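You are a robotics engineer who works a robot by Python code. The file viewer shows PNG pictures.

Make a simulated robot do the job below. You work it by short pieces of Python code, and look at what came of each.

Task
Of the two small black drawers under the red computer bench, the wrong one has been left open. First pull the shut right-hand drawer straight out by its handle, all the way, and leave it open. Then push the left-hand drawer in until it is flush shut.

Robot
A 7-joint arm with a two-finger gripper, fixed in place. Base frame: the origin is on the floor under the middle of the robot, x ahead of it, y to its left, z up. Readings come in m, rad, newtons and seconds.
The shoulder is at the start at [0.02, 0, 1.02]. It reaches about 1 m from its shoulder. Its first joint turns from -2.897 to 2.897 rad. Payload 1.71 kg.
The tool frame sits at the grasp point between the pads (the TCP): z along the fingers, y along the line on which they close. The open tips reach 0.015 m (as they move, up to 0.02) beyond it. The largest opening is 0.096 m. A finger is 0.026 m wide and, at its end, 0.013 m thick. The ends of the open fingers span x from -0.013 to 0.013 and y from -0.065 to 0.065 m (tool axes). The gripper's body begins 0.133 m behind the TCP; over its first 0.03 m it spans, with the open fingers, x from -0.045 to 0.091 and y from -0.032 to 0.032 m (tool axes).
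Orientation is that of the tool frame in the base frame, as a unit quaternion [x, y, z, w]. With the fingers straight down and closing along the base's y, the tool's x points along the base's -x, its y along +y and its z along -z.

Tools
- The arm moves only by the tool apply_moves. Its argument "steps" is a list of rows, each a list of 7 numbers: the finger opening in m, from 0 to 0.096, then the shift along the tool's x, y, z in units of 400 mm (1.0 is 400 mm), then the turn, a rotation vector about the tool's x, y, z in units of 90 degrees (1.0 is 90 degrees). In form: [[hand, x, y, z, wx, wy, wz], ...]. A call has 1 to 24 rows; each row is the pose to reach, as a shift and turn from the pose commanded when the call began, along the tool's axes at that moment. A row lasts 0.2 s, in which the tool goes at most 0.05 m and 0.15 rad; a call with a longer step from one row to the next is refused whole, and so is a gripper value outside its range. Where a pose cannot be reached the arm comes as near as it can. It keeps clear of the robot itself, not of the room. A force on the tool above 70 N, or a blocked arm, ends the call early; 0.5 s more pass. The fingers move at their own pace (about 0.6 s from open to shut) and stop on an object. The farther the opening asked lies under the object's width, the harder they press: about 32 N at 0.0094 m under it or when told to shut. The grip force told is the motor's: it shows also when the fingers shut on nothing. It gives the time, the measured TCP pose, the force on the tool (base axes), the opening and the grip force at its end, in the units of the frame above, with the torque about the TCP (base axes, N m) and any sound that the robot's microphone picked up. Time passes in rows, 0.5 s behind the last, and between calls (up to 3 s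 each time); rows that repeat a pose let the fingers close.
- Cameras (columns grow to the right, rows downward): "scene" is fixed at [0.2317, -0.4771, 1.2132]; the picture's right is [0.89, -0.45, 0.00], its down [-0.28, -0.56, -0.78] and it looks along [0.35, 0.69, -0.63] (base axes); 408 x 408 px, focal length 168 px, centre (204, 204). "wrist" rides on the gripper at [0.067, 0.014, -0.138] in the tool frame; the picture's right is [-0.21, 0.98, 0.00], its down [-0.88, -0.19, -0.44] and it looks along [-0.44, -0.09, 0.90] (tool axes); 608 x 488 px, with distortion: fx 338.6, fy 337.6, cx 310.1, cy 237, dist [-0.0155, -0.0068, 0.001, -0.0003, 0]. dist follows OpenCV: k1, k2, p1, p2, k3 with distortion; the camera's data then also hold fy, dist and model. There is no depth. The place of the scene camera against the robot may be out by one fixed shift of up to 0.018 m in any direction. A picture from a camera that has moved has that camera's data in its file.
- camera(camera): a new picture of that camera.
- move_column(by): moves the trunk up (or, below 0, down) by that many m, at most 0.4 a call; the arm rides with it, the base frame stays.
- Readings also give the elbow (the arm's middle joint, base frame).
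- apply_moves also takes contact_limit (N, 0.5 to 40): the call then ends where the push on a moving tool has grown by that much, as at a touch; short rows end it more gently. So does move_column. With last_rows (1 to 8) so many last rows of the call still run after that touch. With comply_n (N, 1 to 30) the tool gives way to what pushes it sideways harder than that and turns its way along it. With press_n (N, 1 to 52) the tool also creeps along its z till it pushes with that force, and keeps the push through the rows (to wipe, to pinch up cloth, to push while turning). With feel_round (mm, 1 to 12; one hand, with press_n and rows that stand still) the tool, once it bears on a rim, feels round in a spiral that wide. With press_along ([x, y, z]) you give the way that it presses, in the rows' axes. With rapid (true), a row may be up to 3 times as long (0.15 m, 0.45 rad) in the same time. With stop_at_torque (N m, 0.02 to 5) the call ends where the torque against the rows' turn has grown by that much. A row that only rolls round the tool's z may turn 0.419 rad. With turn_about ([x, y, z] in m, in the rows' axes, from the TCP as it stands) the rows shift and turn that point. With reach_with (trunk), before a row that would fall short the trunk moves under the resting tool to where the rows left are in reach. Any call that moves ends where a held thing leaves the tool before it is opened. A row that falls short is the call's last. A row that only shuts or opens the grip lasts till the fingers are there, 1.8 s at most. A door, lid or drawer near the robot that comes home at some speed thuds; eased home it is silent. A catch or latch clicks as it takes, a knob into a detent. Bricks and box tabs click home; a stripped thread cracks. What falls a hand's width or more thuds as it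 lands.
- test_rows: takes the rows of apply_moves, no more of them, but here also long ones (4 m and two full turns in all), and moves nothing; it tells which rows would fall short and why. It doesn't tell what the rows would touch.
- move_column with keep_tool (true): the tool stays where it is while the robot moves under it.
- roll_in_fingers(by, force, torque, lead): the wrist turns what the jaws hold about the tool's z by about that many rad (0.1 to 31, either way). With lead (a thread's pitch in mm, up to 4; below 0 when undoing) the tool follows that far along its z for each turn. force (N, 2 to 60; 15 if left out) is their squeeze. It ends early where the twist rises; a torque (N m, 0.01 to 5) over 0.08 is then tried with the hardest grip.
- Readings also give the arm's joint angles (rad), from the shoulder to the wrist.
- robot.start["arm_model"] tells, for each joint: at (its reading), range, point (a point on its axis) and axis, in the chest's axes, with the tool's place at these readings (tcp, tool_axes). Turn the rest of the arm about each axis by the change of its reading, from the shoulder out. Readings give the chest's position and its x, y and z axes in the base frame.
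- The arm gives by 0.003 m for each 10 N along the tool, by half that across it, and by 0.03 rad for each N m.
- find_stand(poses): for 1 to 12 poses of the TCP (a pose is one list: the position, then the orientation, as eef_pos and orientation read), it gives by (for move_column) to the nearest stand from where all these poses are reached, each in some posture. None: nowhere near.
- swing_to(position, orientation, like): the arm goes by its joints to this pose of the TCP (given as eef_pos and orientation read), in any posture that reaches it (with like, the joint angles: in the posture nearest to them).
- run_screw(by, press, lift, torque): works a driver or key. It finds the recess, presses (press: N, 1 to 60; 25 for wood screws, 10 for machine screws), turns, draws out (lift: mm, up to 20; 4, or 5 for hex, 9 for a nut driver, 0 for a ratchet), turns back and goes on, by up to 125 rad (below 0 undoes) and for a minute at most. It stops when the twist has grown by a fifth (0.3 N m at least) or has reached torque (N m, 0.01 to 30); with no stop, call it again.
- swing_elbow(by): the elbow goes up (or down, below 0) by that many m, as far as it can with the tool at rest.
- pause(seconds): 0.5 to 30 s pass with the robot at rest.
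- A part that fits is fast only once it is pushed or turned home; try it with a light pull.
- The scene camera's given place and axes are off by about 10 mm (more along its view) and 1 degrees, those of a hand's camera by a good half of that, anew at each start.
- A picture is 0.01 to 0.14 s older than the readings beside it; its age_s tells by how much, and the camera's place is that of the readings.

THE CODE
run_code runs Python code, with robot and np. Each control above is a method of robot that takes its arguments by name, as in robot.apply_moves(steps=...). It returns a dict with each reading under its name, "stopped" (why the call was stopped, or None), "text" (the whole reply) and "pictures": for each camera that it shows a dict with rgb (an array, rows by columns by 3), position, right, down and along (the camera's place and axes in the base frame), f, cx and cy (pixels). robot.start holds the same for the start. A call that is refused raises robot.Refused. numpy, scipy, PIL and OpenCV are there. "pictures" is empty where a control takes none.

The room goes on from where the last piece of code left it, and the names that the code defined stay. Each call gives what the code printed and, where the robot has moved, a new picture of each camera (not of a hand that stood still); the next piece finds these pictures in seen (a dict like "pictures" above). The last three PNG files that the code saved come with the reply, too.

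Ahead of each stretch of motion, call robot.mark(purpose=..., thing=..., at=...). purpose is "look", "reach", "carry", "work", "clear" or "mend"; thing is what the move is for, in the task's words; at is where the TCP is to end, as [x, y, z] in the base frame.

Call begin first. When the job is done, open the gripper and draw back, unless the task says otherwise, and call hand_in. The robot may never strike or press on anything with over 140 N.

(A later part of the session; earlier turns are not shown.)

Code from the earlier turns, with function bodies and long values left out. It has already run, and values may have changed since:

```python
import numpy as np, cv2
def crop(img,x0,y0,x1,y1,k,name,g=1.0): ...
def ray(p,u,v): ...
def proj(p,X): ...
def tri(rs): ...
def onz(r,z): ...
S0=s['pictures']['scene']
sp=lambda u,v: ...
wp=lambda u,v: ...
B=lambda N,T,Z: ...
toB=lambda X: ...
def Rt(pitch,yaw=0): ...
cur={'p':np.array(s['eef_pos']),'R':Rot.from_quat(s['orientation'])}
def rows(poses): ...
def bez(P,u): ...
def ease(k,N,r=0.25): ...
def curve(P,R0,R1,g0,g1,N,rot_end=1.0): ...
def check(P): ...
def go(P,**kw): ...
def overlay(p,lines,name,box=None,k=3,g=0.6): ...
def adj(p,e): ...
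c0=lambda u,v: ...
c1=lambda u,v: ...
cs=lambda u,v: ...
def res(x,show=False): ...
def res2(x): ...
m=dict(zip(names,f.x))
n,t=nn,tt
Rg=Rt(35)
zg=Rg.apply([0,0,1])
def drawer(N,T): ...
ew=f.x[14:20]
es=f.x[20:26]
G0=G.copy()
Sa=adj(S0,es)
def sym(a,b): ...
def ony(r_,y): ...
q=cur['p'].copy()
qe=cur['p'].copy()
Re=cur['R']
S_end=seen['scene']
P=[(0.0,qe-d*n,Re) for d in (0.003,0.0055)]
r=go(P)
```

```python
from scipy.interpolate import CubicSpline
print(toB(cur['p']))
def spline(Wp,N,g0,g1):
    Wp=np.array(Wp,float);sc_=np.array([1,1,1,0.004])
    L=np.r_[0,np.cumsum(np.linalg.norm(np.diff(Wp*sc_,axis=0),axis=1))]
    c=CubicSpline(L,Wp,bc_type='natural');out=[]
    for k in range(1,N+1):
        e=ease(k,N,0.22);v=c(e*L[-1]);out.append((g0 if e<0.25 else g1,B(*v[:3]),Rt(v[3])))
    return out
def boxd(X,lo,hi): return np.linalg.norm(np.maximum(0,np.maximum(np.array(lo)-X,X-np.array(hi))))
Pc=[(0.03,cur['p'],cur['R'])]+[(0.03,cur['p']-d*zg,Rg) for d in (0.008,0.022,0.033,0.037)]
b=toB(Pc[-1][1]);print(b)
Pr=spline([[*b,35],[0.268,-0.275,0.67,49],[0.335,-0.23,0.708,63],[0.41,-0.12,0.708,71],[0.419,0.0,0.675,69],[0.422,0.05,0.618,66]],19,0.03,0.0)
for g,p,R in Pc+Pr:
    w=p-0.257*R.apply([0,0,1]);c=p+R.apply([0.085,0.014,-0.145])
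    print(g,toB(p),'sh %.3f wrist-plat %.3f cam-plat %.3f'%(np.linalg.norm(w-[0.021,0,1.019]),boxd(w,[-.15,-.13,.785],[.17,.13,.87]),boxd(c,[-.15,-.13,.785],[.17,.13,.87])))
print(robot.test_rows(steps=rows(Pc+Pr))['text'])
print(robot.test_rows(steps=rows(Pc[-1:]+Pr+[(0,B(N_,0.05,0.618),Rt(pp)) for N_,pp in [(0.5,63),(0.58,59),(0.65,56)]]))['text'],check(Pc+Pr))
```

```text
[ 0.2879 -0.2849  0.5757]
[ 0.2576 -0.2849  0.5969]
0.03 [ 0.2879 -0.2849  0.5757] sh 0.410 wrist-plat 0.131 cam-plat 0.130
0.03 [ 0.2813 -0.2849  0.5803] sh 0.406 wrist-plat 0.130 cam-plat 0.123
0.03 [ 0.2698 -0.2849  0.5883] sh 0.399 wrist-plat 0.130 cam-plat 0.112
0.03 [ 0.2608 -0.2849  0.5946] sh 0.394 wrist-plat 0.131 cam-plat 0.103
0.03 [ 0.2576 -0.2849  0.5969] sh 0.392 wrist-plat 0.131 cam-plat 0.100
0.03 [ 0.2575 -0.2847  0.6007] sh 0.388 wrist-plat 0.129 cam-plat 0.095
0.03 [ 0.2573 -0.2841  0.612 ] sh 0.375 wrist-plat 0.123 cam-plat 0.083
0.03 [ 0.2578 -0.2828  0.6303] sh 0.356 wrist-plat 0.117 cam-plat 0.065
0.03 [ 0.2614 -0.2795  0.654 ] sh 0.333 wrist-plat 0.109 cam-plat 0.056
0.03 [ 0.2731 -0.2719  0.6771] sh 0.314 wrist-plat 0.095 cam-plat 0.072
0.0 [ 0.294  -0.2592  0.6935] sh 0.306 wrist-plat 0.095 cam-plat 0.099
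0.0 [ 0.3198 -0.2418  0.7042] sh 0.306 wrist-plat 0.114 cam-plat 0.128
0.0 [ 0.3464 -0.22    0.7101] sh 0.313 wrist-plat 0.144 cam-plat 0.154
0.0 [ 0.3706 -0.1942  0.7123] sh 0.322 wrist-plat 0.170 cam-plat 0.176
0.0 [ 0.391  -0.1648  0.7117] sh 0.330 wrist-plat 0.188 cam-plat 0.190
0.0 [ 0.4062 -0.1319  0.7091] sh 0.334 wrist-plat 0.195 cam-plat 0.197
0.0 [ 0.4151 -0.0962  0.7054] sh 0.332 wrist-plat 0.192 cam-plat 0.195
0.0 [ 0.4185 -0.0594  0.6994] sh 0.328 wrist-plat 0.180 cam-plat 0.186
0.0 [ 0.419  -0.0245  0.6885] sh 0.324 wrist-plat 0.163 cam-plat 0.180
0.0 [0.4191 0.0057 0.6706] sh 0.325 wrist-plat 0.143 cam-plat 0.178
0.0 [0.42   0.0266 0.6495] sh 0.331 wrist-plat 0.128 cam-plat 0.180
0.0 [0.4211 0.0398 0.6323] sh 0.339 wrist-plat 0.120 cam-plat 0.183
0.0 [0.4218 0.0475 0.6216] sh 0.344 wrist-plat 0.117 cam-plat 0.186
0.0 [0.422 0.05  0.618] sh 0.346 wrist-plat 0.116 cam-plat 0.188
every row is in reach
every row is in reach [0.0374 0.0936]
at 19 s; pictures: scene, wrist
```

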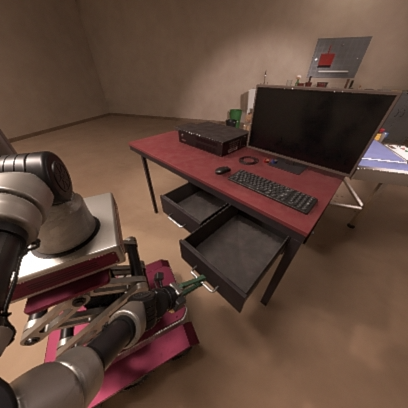

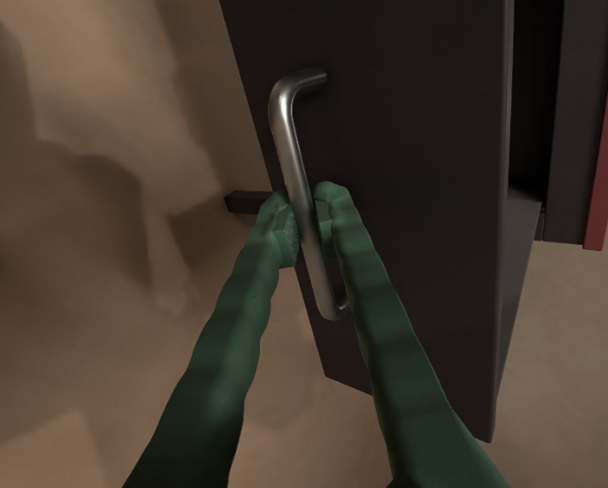

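```python
robot.mark(purpose='clear',thing='handle of the right-hand drawer',at=Pc[-1][1].tolist())
r=go(Pc)
assert not r['stopped'] and r['finger_gap']>0.025
tr=robot.test_rows(steps=rows(Pr))['text'];print(tr)
assert 'every row' in tr
robot.mark(purpose='reach',thing='left-hand drawer',at=Pr[-1][1].tolist())
r=go(Pr)
W3=robot.camera(camera='wrist')['pictures']['wrist']
overlay(adj(W3,ew),drawer(m['NL'],m['TL'])+drawer(m['NR']-0.3305,m['TR']),'a.png',None,2)
```

```text
t: 22.3
eef_pos: [0.3361, -0.1893, 0.5963]
orientation: [0.513, 0.723, 0.374, 0.271]
wrist_force: [0.7, -0.9, -0.3]
moment: [0.01, 0.0, 0.02]
finger_gap: 0.0299
grasp_force: 0.0
joint angles: [1.768, 1.518, 0.492, 2.26, -1.133, -0.431, 0.611]
elbow: [-0.0436, -0.3995, 1.0106]
joints allow a turn about the tool's z of: [4.887, -4.538]
trunk travel left (down, up): [-0.099, 0.287]
chest position: [0.0172, 0.0005, 1.018]
chest axes: [[0.9999, 0.0, -0.0164], [0.0, 1.0, 0.0001], [0.0164, -0.0001, 0.9999]]
bench coords [ 0.2576 -0.2872  0.5963]
every row is in reach
t: 26.7
eef_pos: [0.3832, 0.1804, 0.6156]
orientation: [0.569, 0.796, 0.166, 0.125]
wrist_force: [-0.3, -0.7, 0.1]
moment: [0.03, -0.04, -0.01]
finger_gap: 0.0
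grasp_force: 30.2
joint angles: [-0.052, 1.164, 0.492, 2.435, 0.492, -0.942, 1.002]
elbow: [0.4024, 0.0372, 1.1458]
joints allow a turn about the tool's z of: [3.142, -5.76]
trunk travel left (down, up): [-0.099, 0.287]
chest position: [0.0175, 0.0006, 1.018]
chest axes: [[0.9999, 0.0, -0.0166], [0.0, 1.0, 0.0], [0.0166, 0.0, 0.9999]]
bench coords [0.4208 0.0479 0.6156]
at 27 s; pictures: scene, wrist, a.png
```

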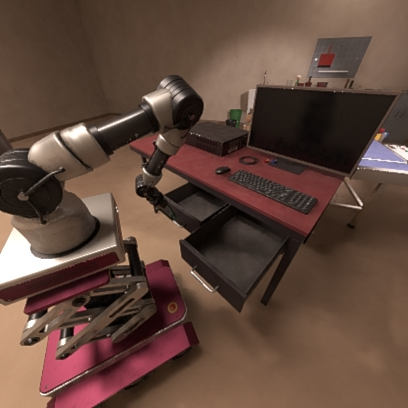

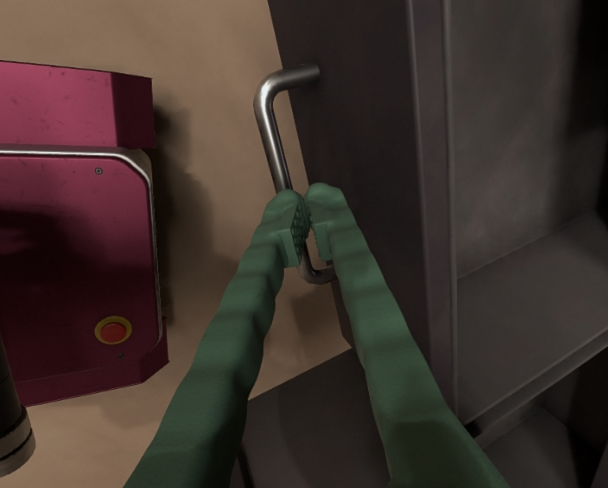

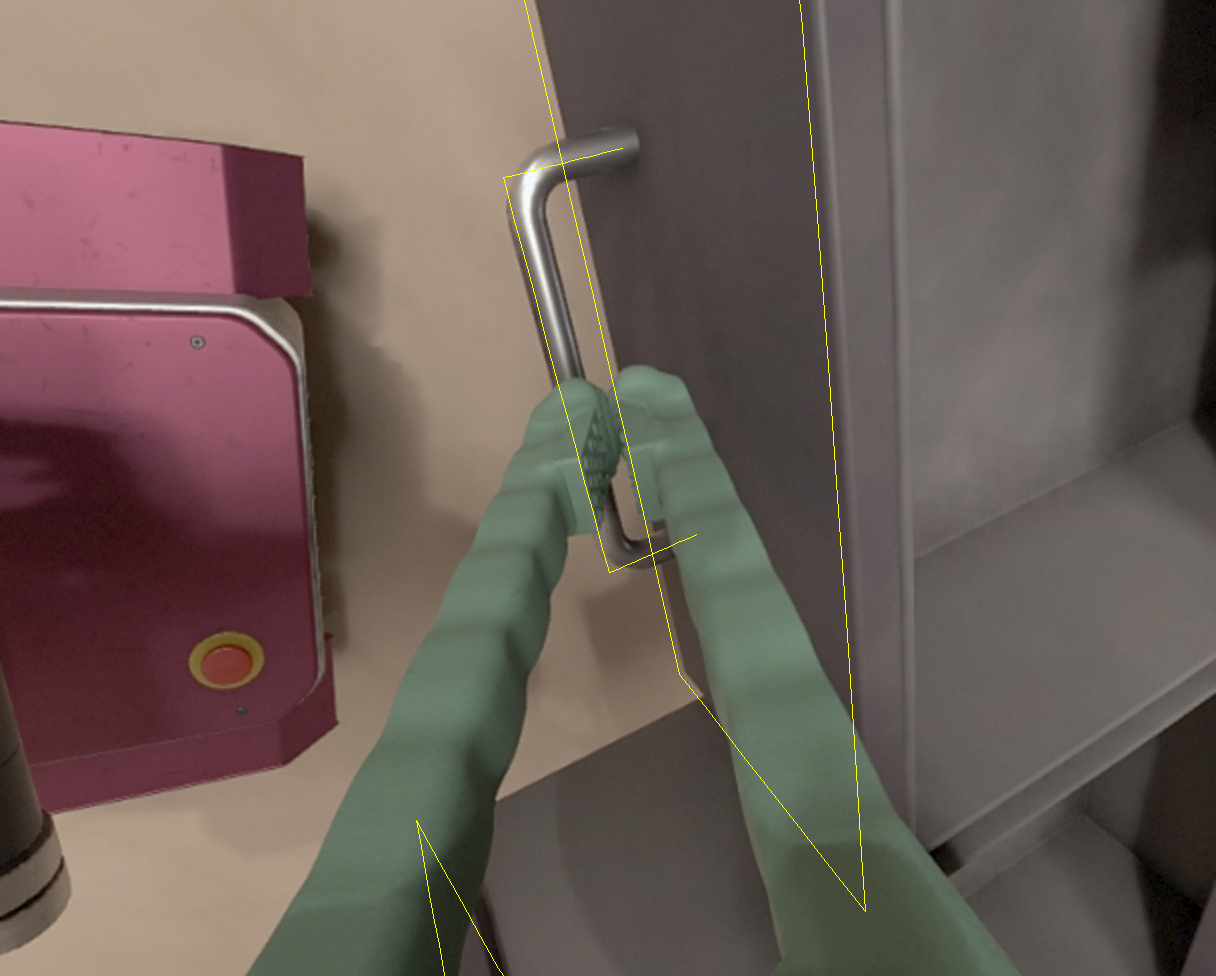

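```python
N=18
P=[(0.0,B(0.422+0.2*ease(k,N,0.35),0.05,0.617),Rt(66-10*ease(k,N,0.35))) for k in range(1,N+1)]
tr=robot.test_rows(steps=rows(P))['text'];print(tr);assert 'every row' in tr
robot.mark(purpose='work',thing='left-hand drawer',at=B(0.64,0.05,0.617).tolist())
r=go(P);print('F bench',toB(np.array(r['wrist_force'])))
assert not r['stopped'] and np.linalg.norm(r['wrist_force'])<12
q=cur['p'].copy()
P=[(0.0,q+d*n,cur['R']) for d in np.arange(1,11)*0.004]
r=go(P,contact_limit=12);print('F bench',toB(np.array(r['wrist_force'])))
W4=robot.camera(camera='wrist')['pictures']['wrist'];S4=robot.camera(camera='scene')['pictures']['scene']
overlay(adj(W4,ew),drawer(m['NR'],m['TL']),'a.png',None,2)
overlay(adj(S4,es),drawer(m['NR'],m['TL'])+drawer(m['NR']-0.3305,m['TR']),'b.png',(150,150,310,320),7)
```

```text
every row is in reach
t: 30.5
eef_pos: [0.573, 0.246, 0.614]
orientation: [0.556, 0.779, 0.233, 0.172]
wrist_force: [-3.2, 0.5, -1.2]
moment: [0.0, 0.05, 0.03]
finger_gap: 0.0
grasp_force: 30.0
joint angles: [-0.112, 1.173, 0.435, 1.934, 0.545, -0.642, 0.846]
elbow: [0.3999, 0.058, 1.1443]
joints allow a turn about the tool's z of: [3.316, -6.283]
trunk travel left (down, up): [-0.099, 0.287]
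chest position: [0.0175, 0.0006, 1.018]
chest axes: [[0.9999, 0.0, -0.0167], [0.0, 1.0, -0.0001], [0.0167, 0.0001, 0.9999]]
bench coords [0.6216 0.0491 0.614 ]
F bench [-2.8702  1.5006 -1.2   ]
t: 32.4
eef_pos: [0.5874, 0.2499, 0.6151]
orientation: [0.556, 0.778, 0.234, 0.173]
wrist_force: [-3.8, -2.9, -0.2]
moment: [-0.01, 0.01, 0.02]
finger_gap: 0.0
grasp_force: 30.4
joint angles: [-0.131, 1.173, 0.419, 1.883, 0.572, -0.6, 0.826]
elbow: [0.4009, 0.0662, 1.142]
joints allow a turn about the tool's z of: [3.491, -6.283]
trunk travel left (down, up): [-0.099, 0.287]
chest position: [0.0174, 0.0006, 1.018]
chest axes: [[0.9999, 0.0, -0.0165], [0.0, 1.0, 0.0], [0.0165, 0.0, 0.9999]]
heard: thud
stopped in row 7: the force on the tool changed by as much as was asked; the commanded pose now lies on the row's line, as far along as the tool got
bench coords [0.6365 0.0481 0.6151]
F bench [-4.5297 -1.5269 -0.2   ]
at 32 s; pictures: scene, wrist, a.png, b.png
```

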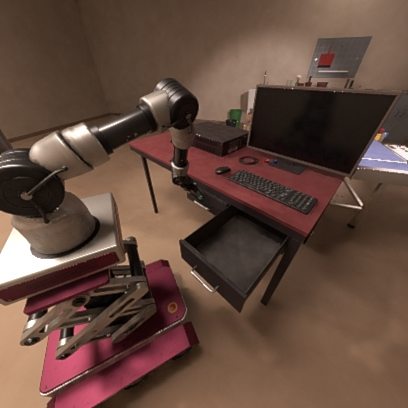

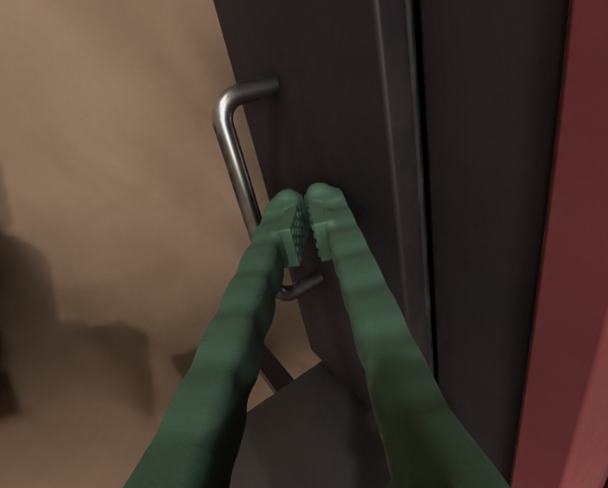

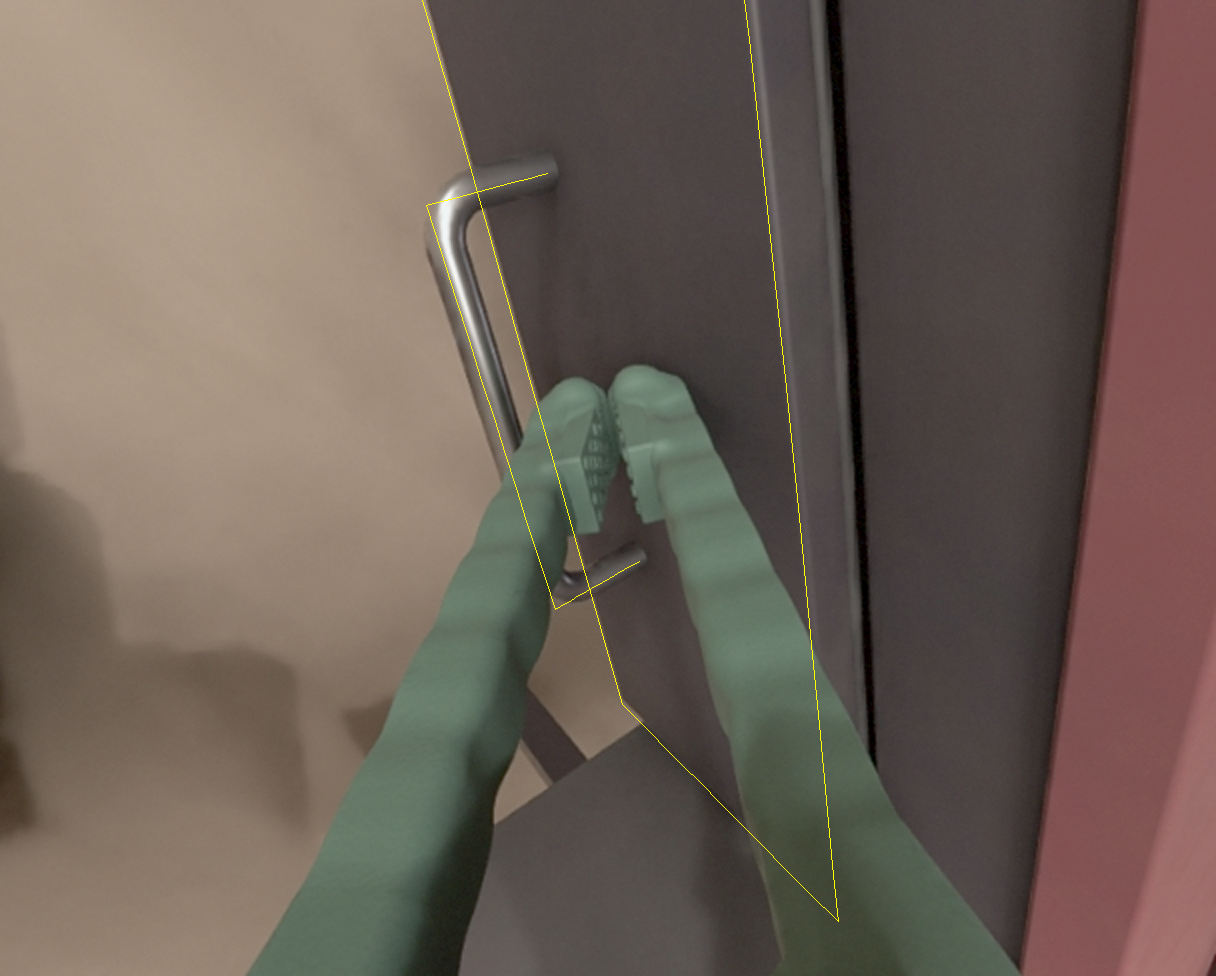

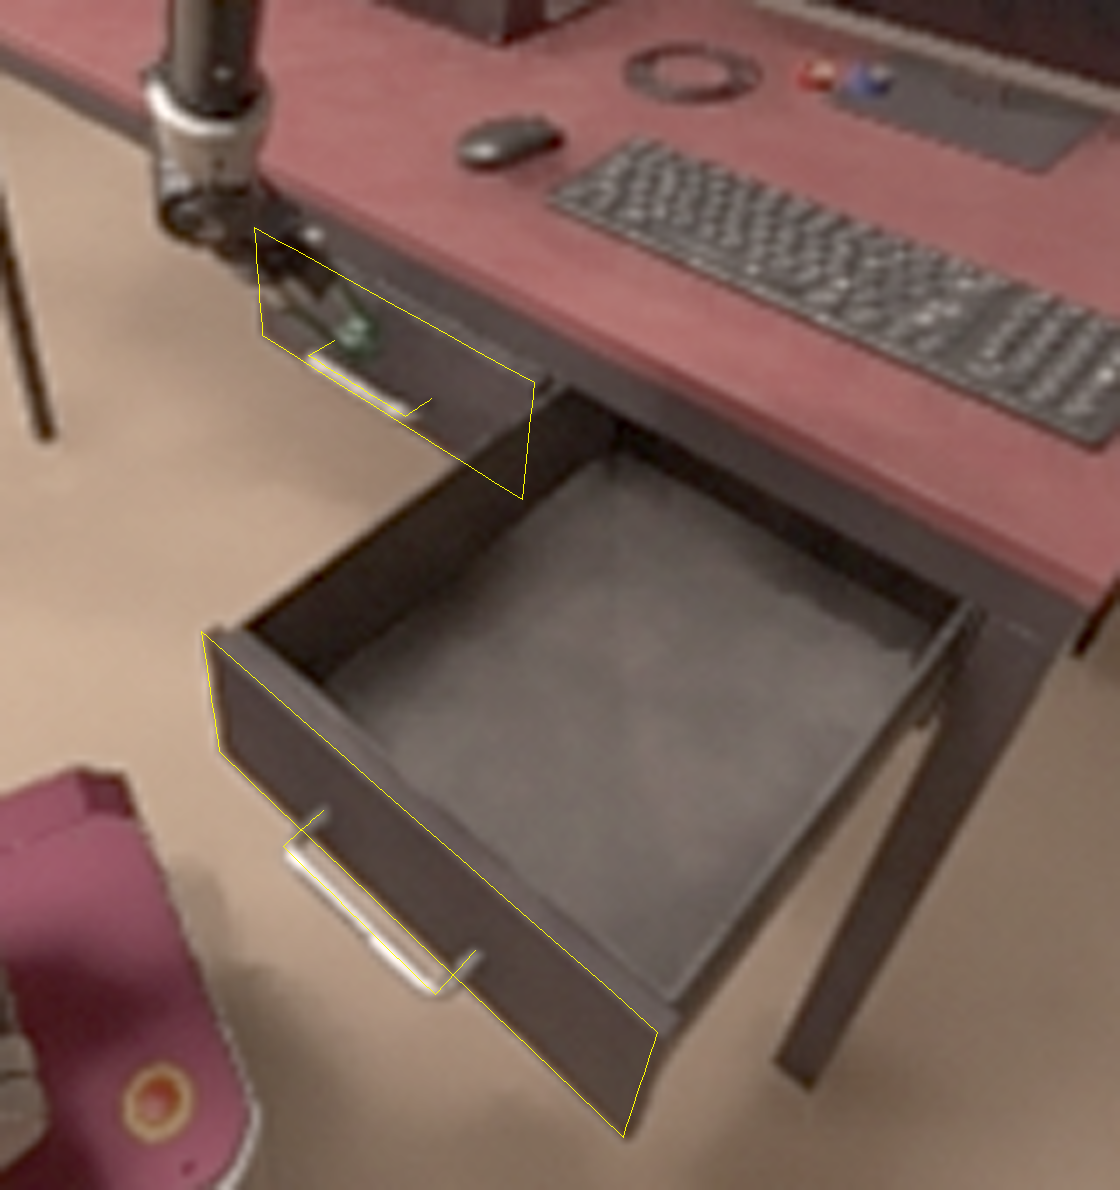

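```python
q=cur['p'].copy();E=B(0.53,0.048,0.75);N=8
P=[]
for k in range(1,N+1):
    e=ease(k,N,0.35);P.append((0.0 if e<0.2 else min(0.096,0.125*e),q+(E-q)*e,cur['R']))
tr=robot.test_rows(steps=rows(P))['text'];print(tr);assert 'every row' in tr
robot.mark(purpose='clear',thing='left-hand drawer',at=E.tolist())
r=go(P)
W5=robot.camera(camera='wrist')['pictures']['wrist'];S5=robot.camera(camera='scene')['pictures']['scene']
overlay(adj(W5,ew),drawer(m['NR'],m['TL']),'a.png',None,2)
overlay(adj(S5,es),drawer(m['NR'],m['TL'])+drawer(m['NR']-0.3305,m['TR']),'b.png',(150,150,310,320),7)
g=lambda p,b:cv2.cvtColor(p['rgb'],cv2.COLOR_RGB2GRAY)[b[1]:b[3],b[0]:b[2]].astype(np.float32)
for nm,A,b in [('right drawer front',S_end,(222,275,256,316)),('desk things',S0,(210,150,330,220))]:
    M=np.eye(2,3,dtype=np.float32);cc,M=cv2.findTransformECC(g(A,b),g(S5,b),M,cv2.MOTION_TRANSLATION);print(nm,cc,M[:,2])
```

```text
every row is in reach
t: 34.4
eef_pos: [0.4869, 0.2169, 0.7486]
orientation: [0.554, 0.778, 0.238, 0.173]
wrist_force: [0.0, -0.2, 0.4]
moment: [-0.02, -0.04, 0.01]
finger_gap: 0.0958
grasp_force: 0.0
joint angles: [-0.049, 0.789, 0.532, 2.353, 0.611, -0.679, 0.934]
elbow: [0.3309, 0.0363, 1.28]
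joints allow a turn about the tool's z of: [3.316, -6.283]
trunk travel left (down, up): [-0.099, 0.287]
chest position: [0.0174, 0.0006, 1.018]
chest axes: [[0.9999, 0.0, -0.0166], [0.0, 1.0, 0.0], [0.0166, 0.0, 0.9999]]
bench coords [0.5308 0.0491 0.7486]
right drawer front 0.9801025949313946 [-0.1558 -0.1365]
desk things 0.956339098624777 [0.3204 0.0932]
at 34 s; pictures: scene, wrist, a.png, b.png
```

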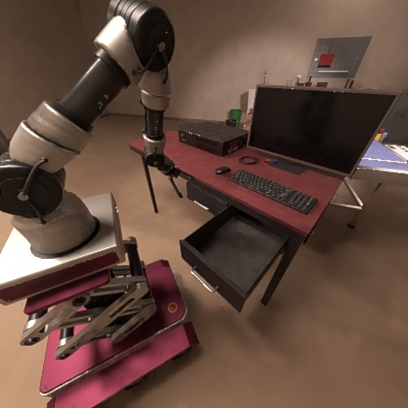

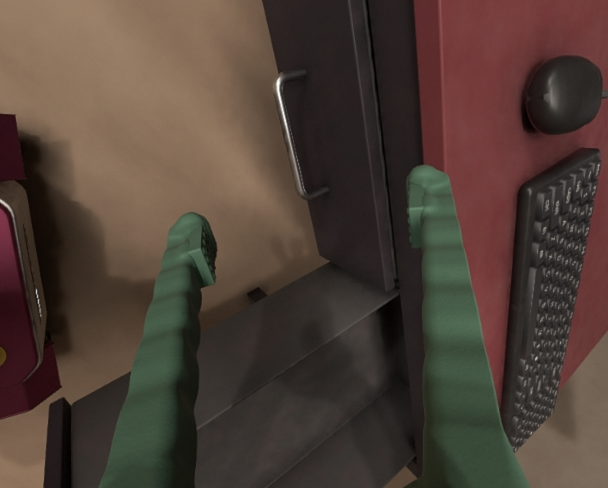

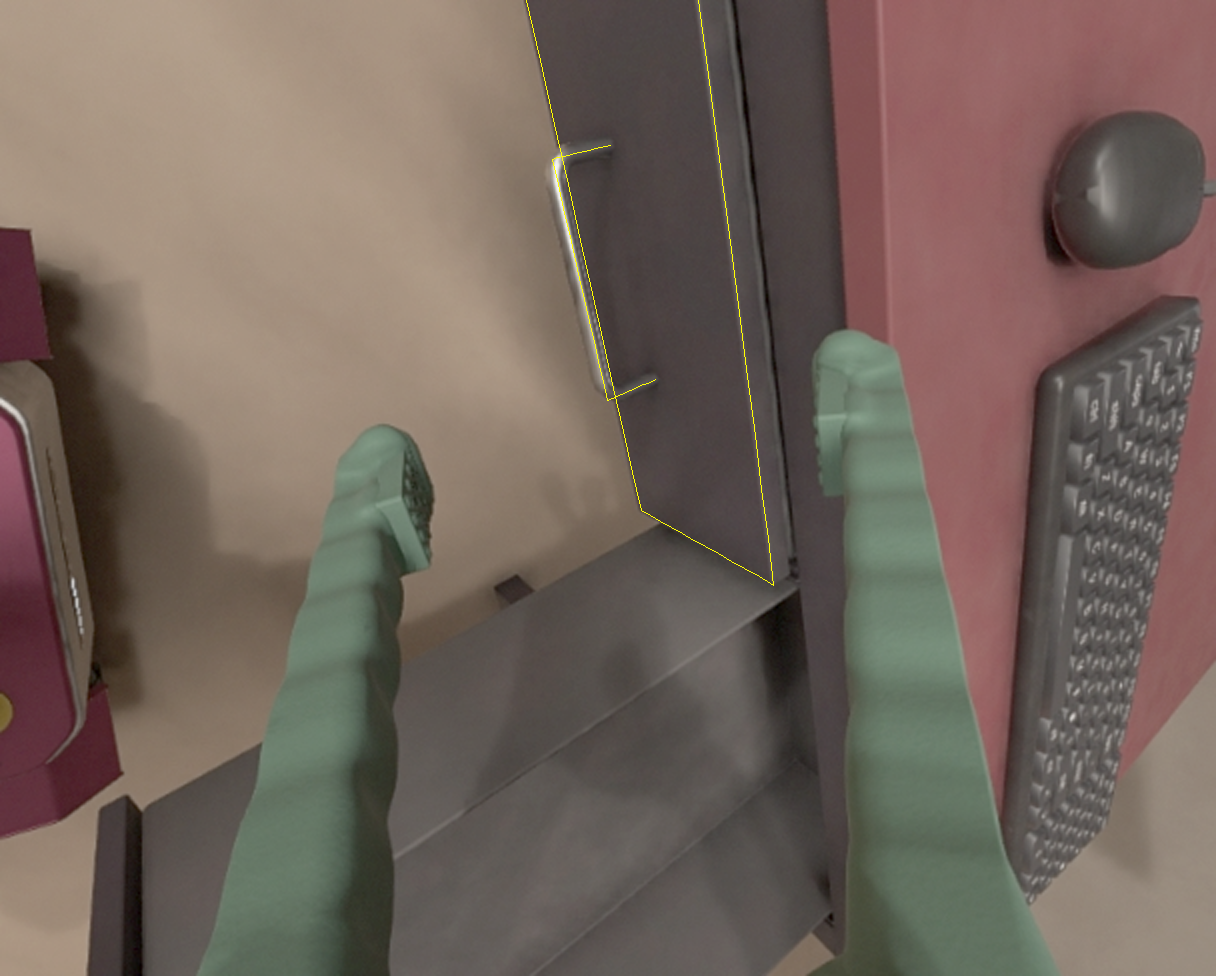

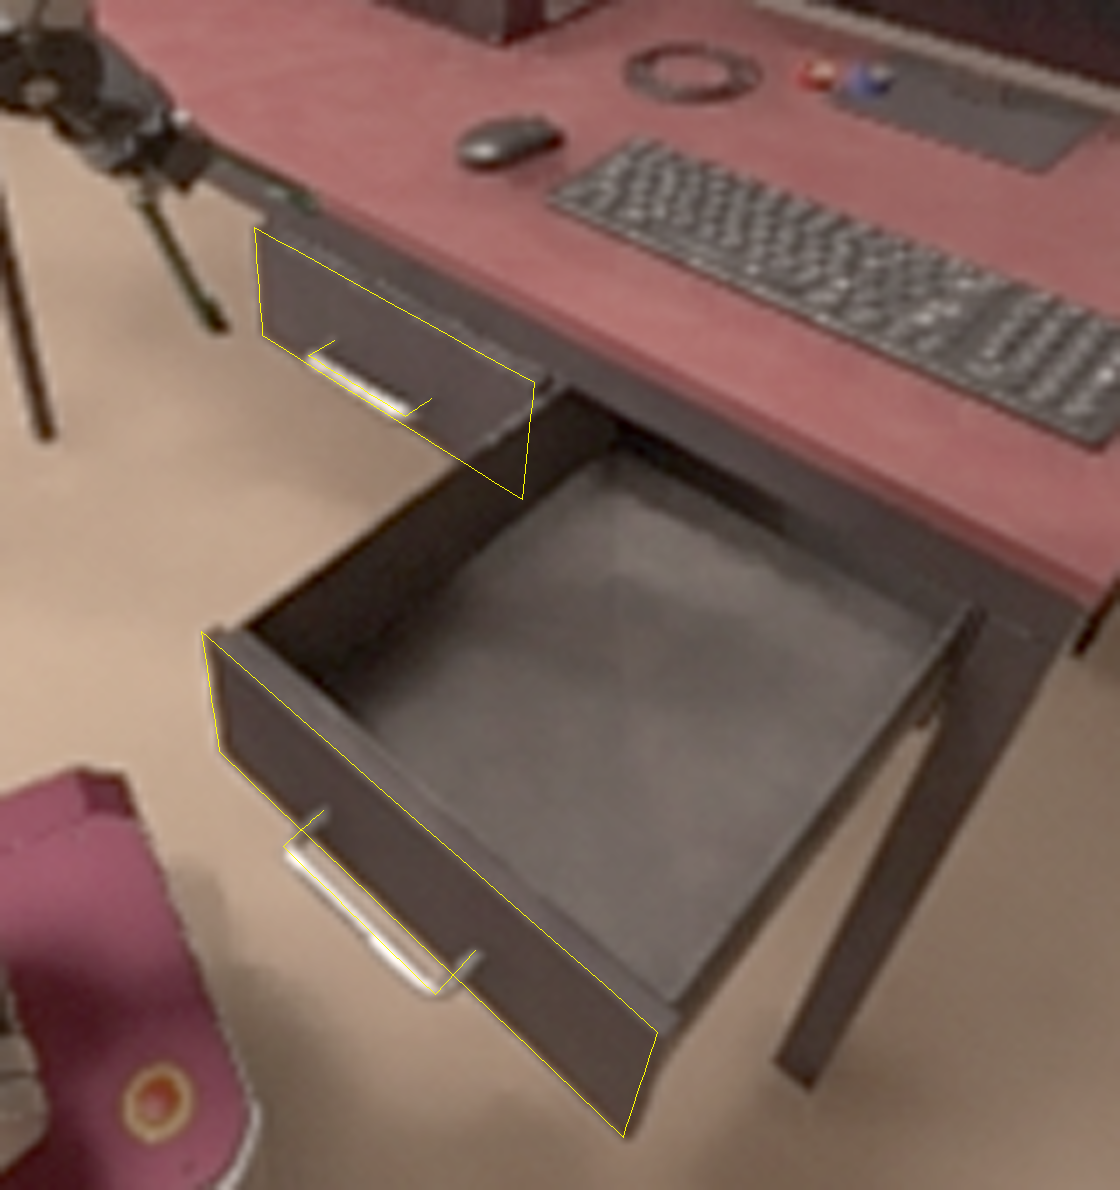

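Request:
hand_in()

```text
Handed in.
```

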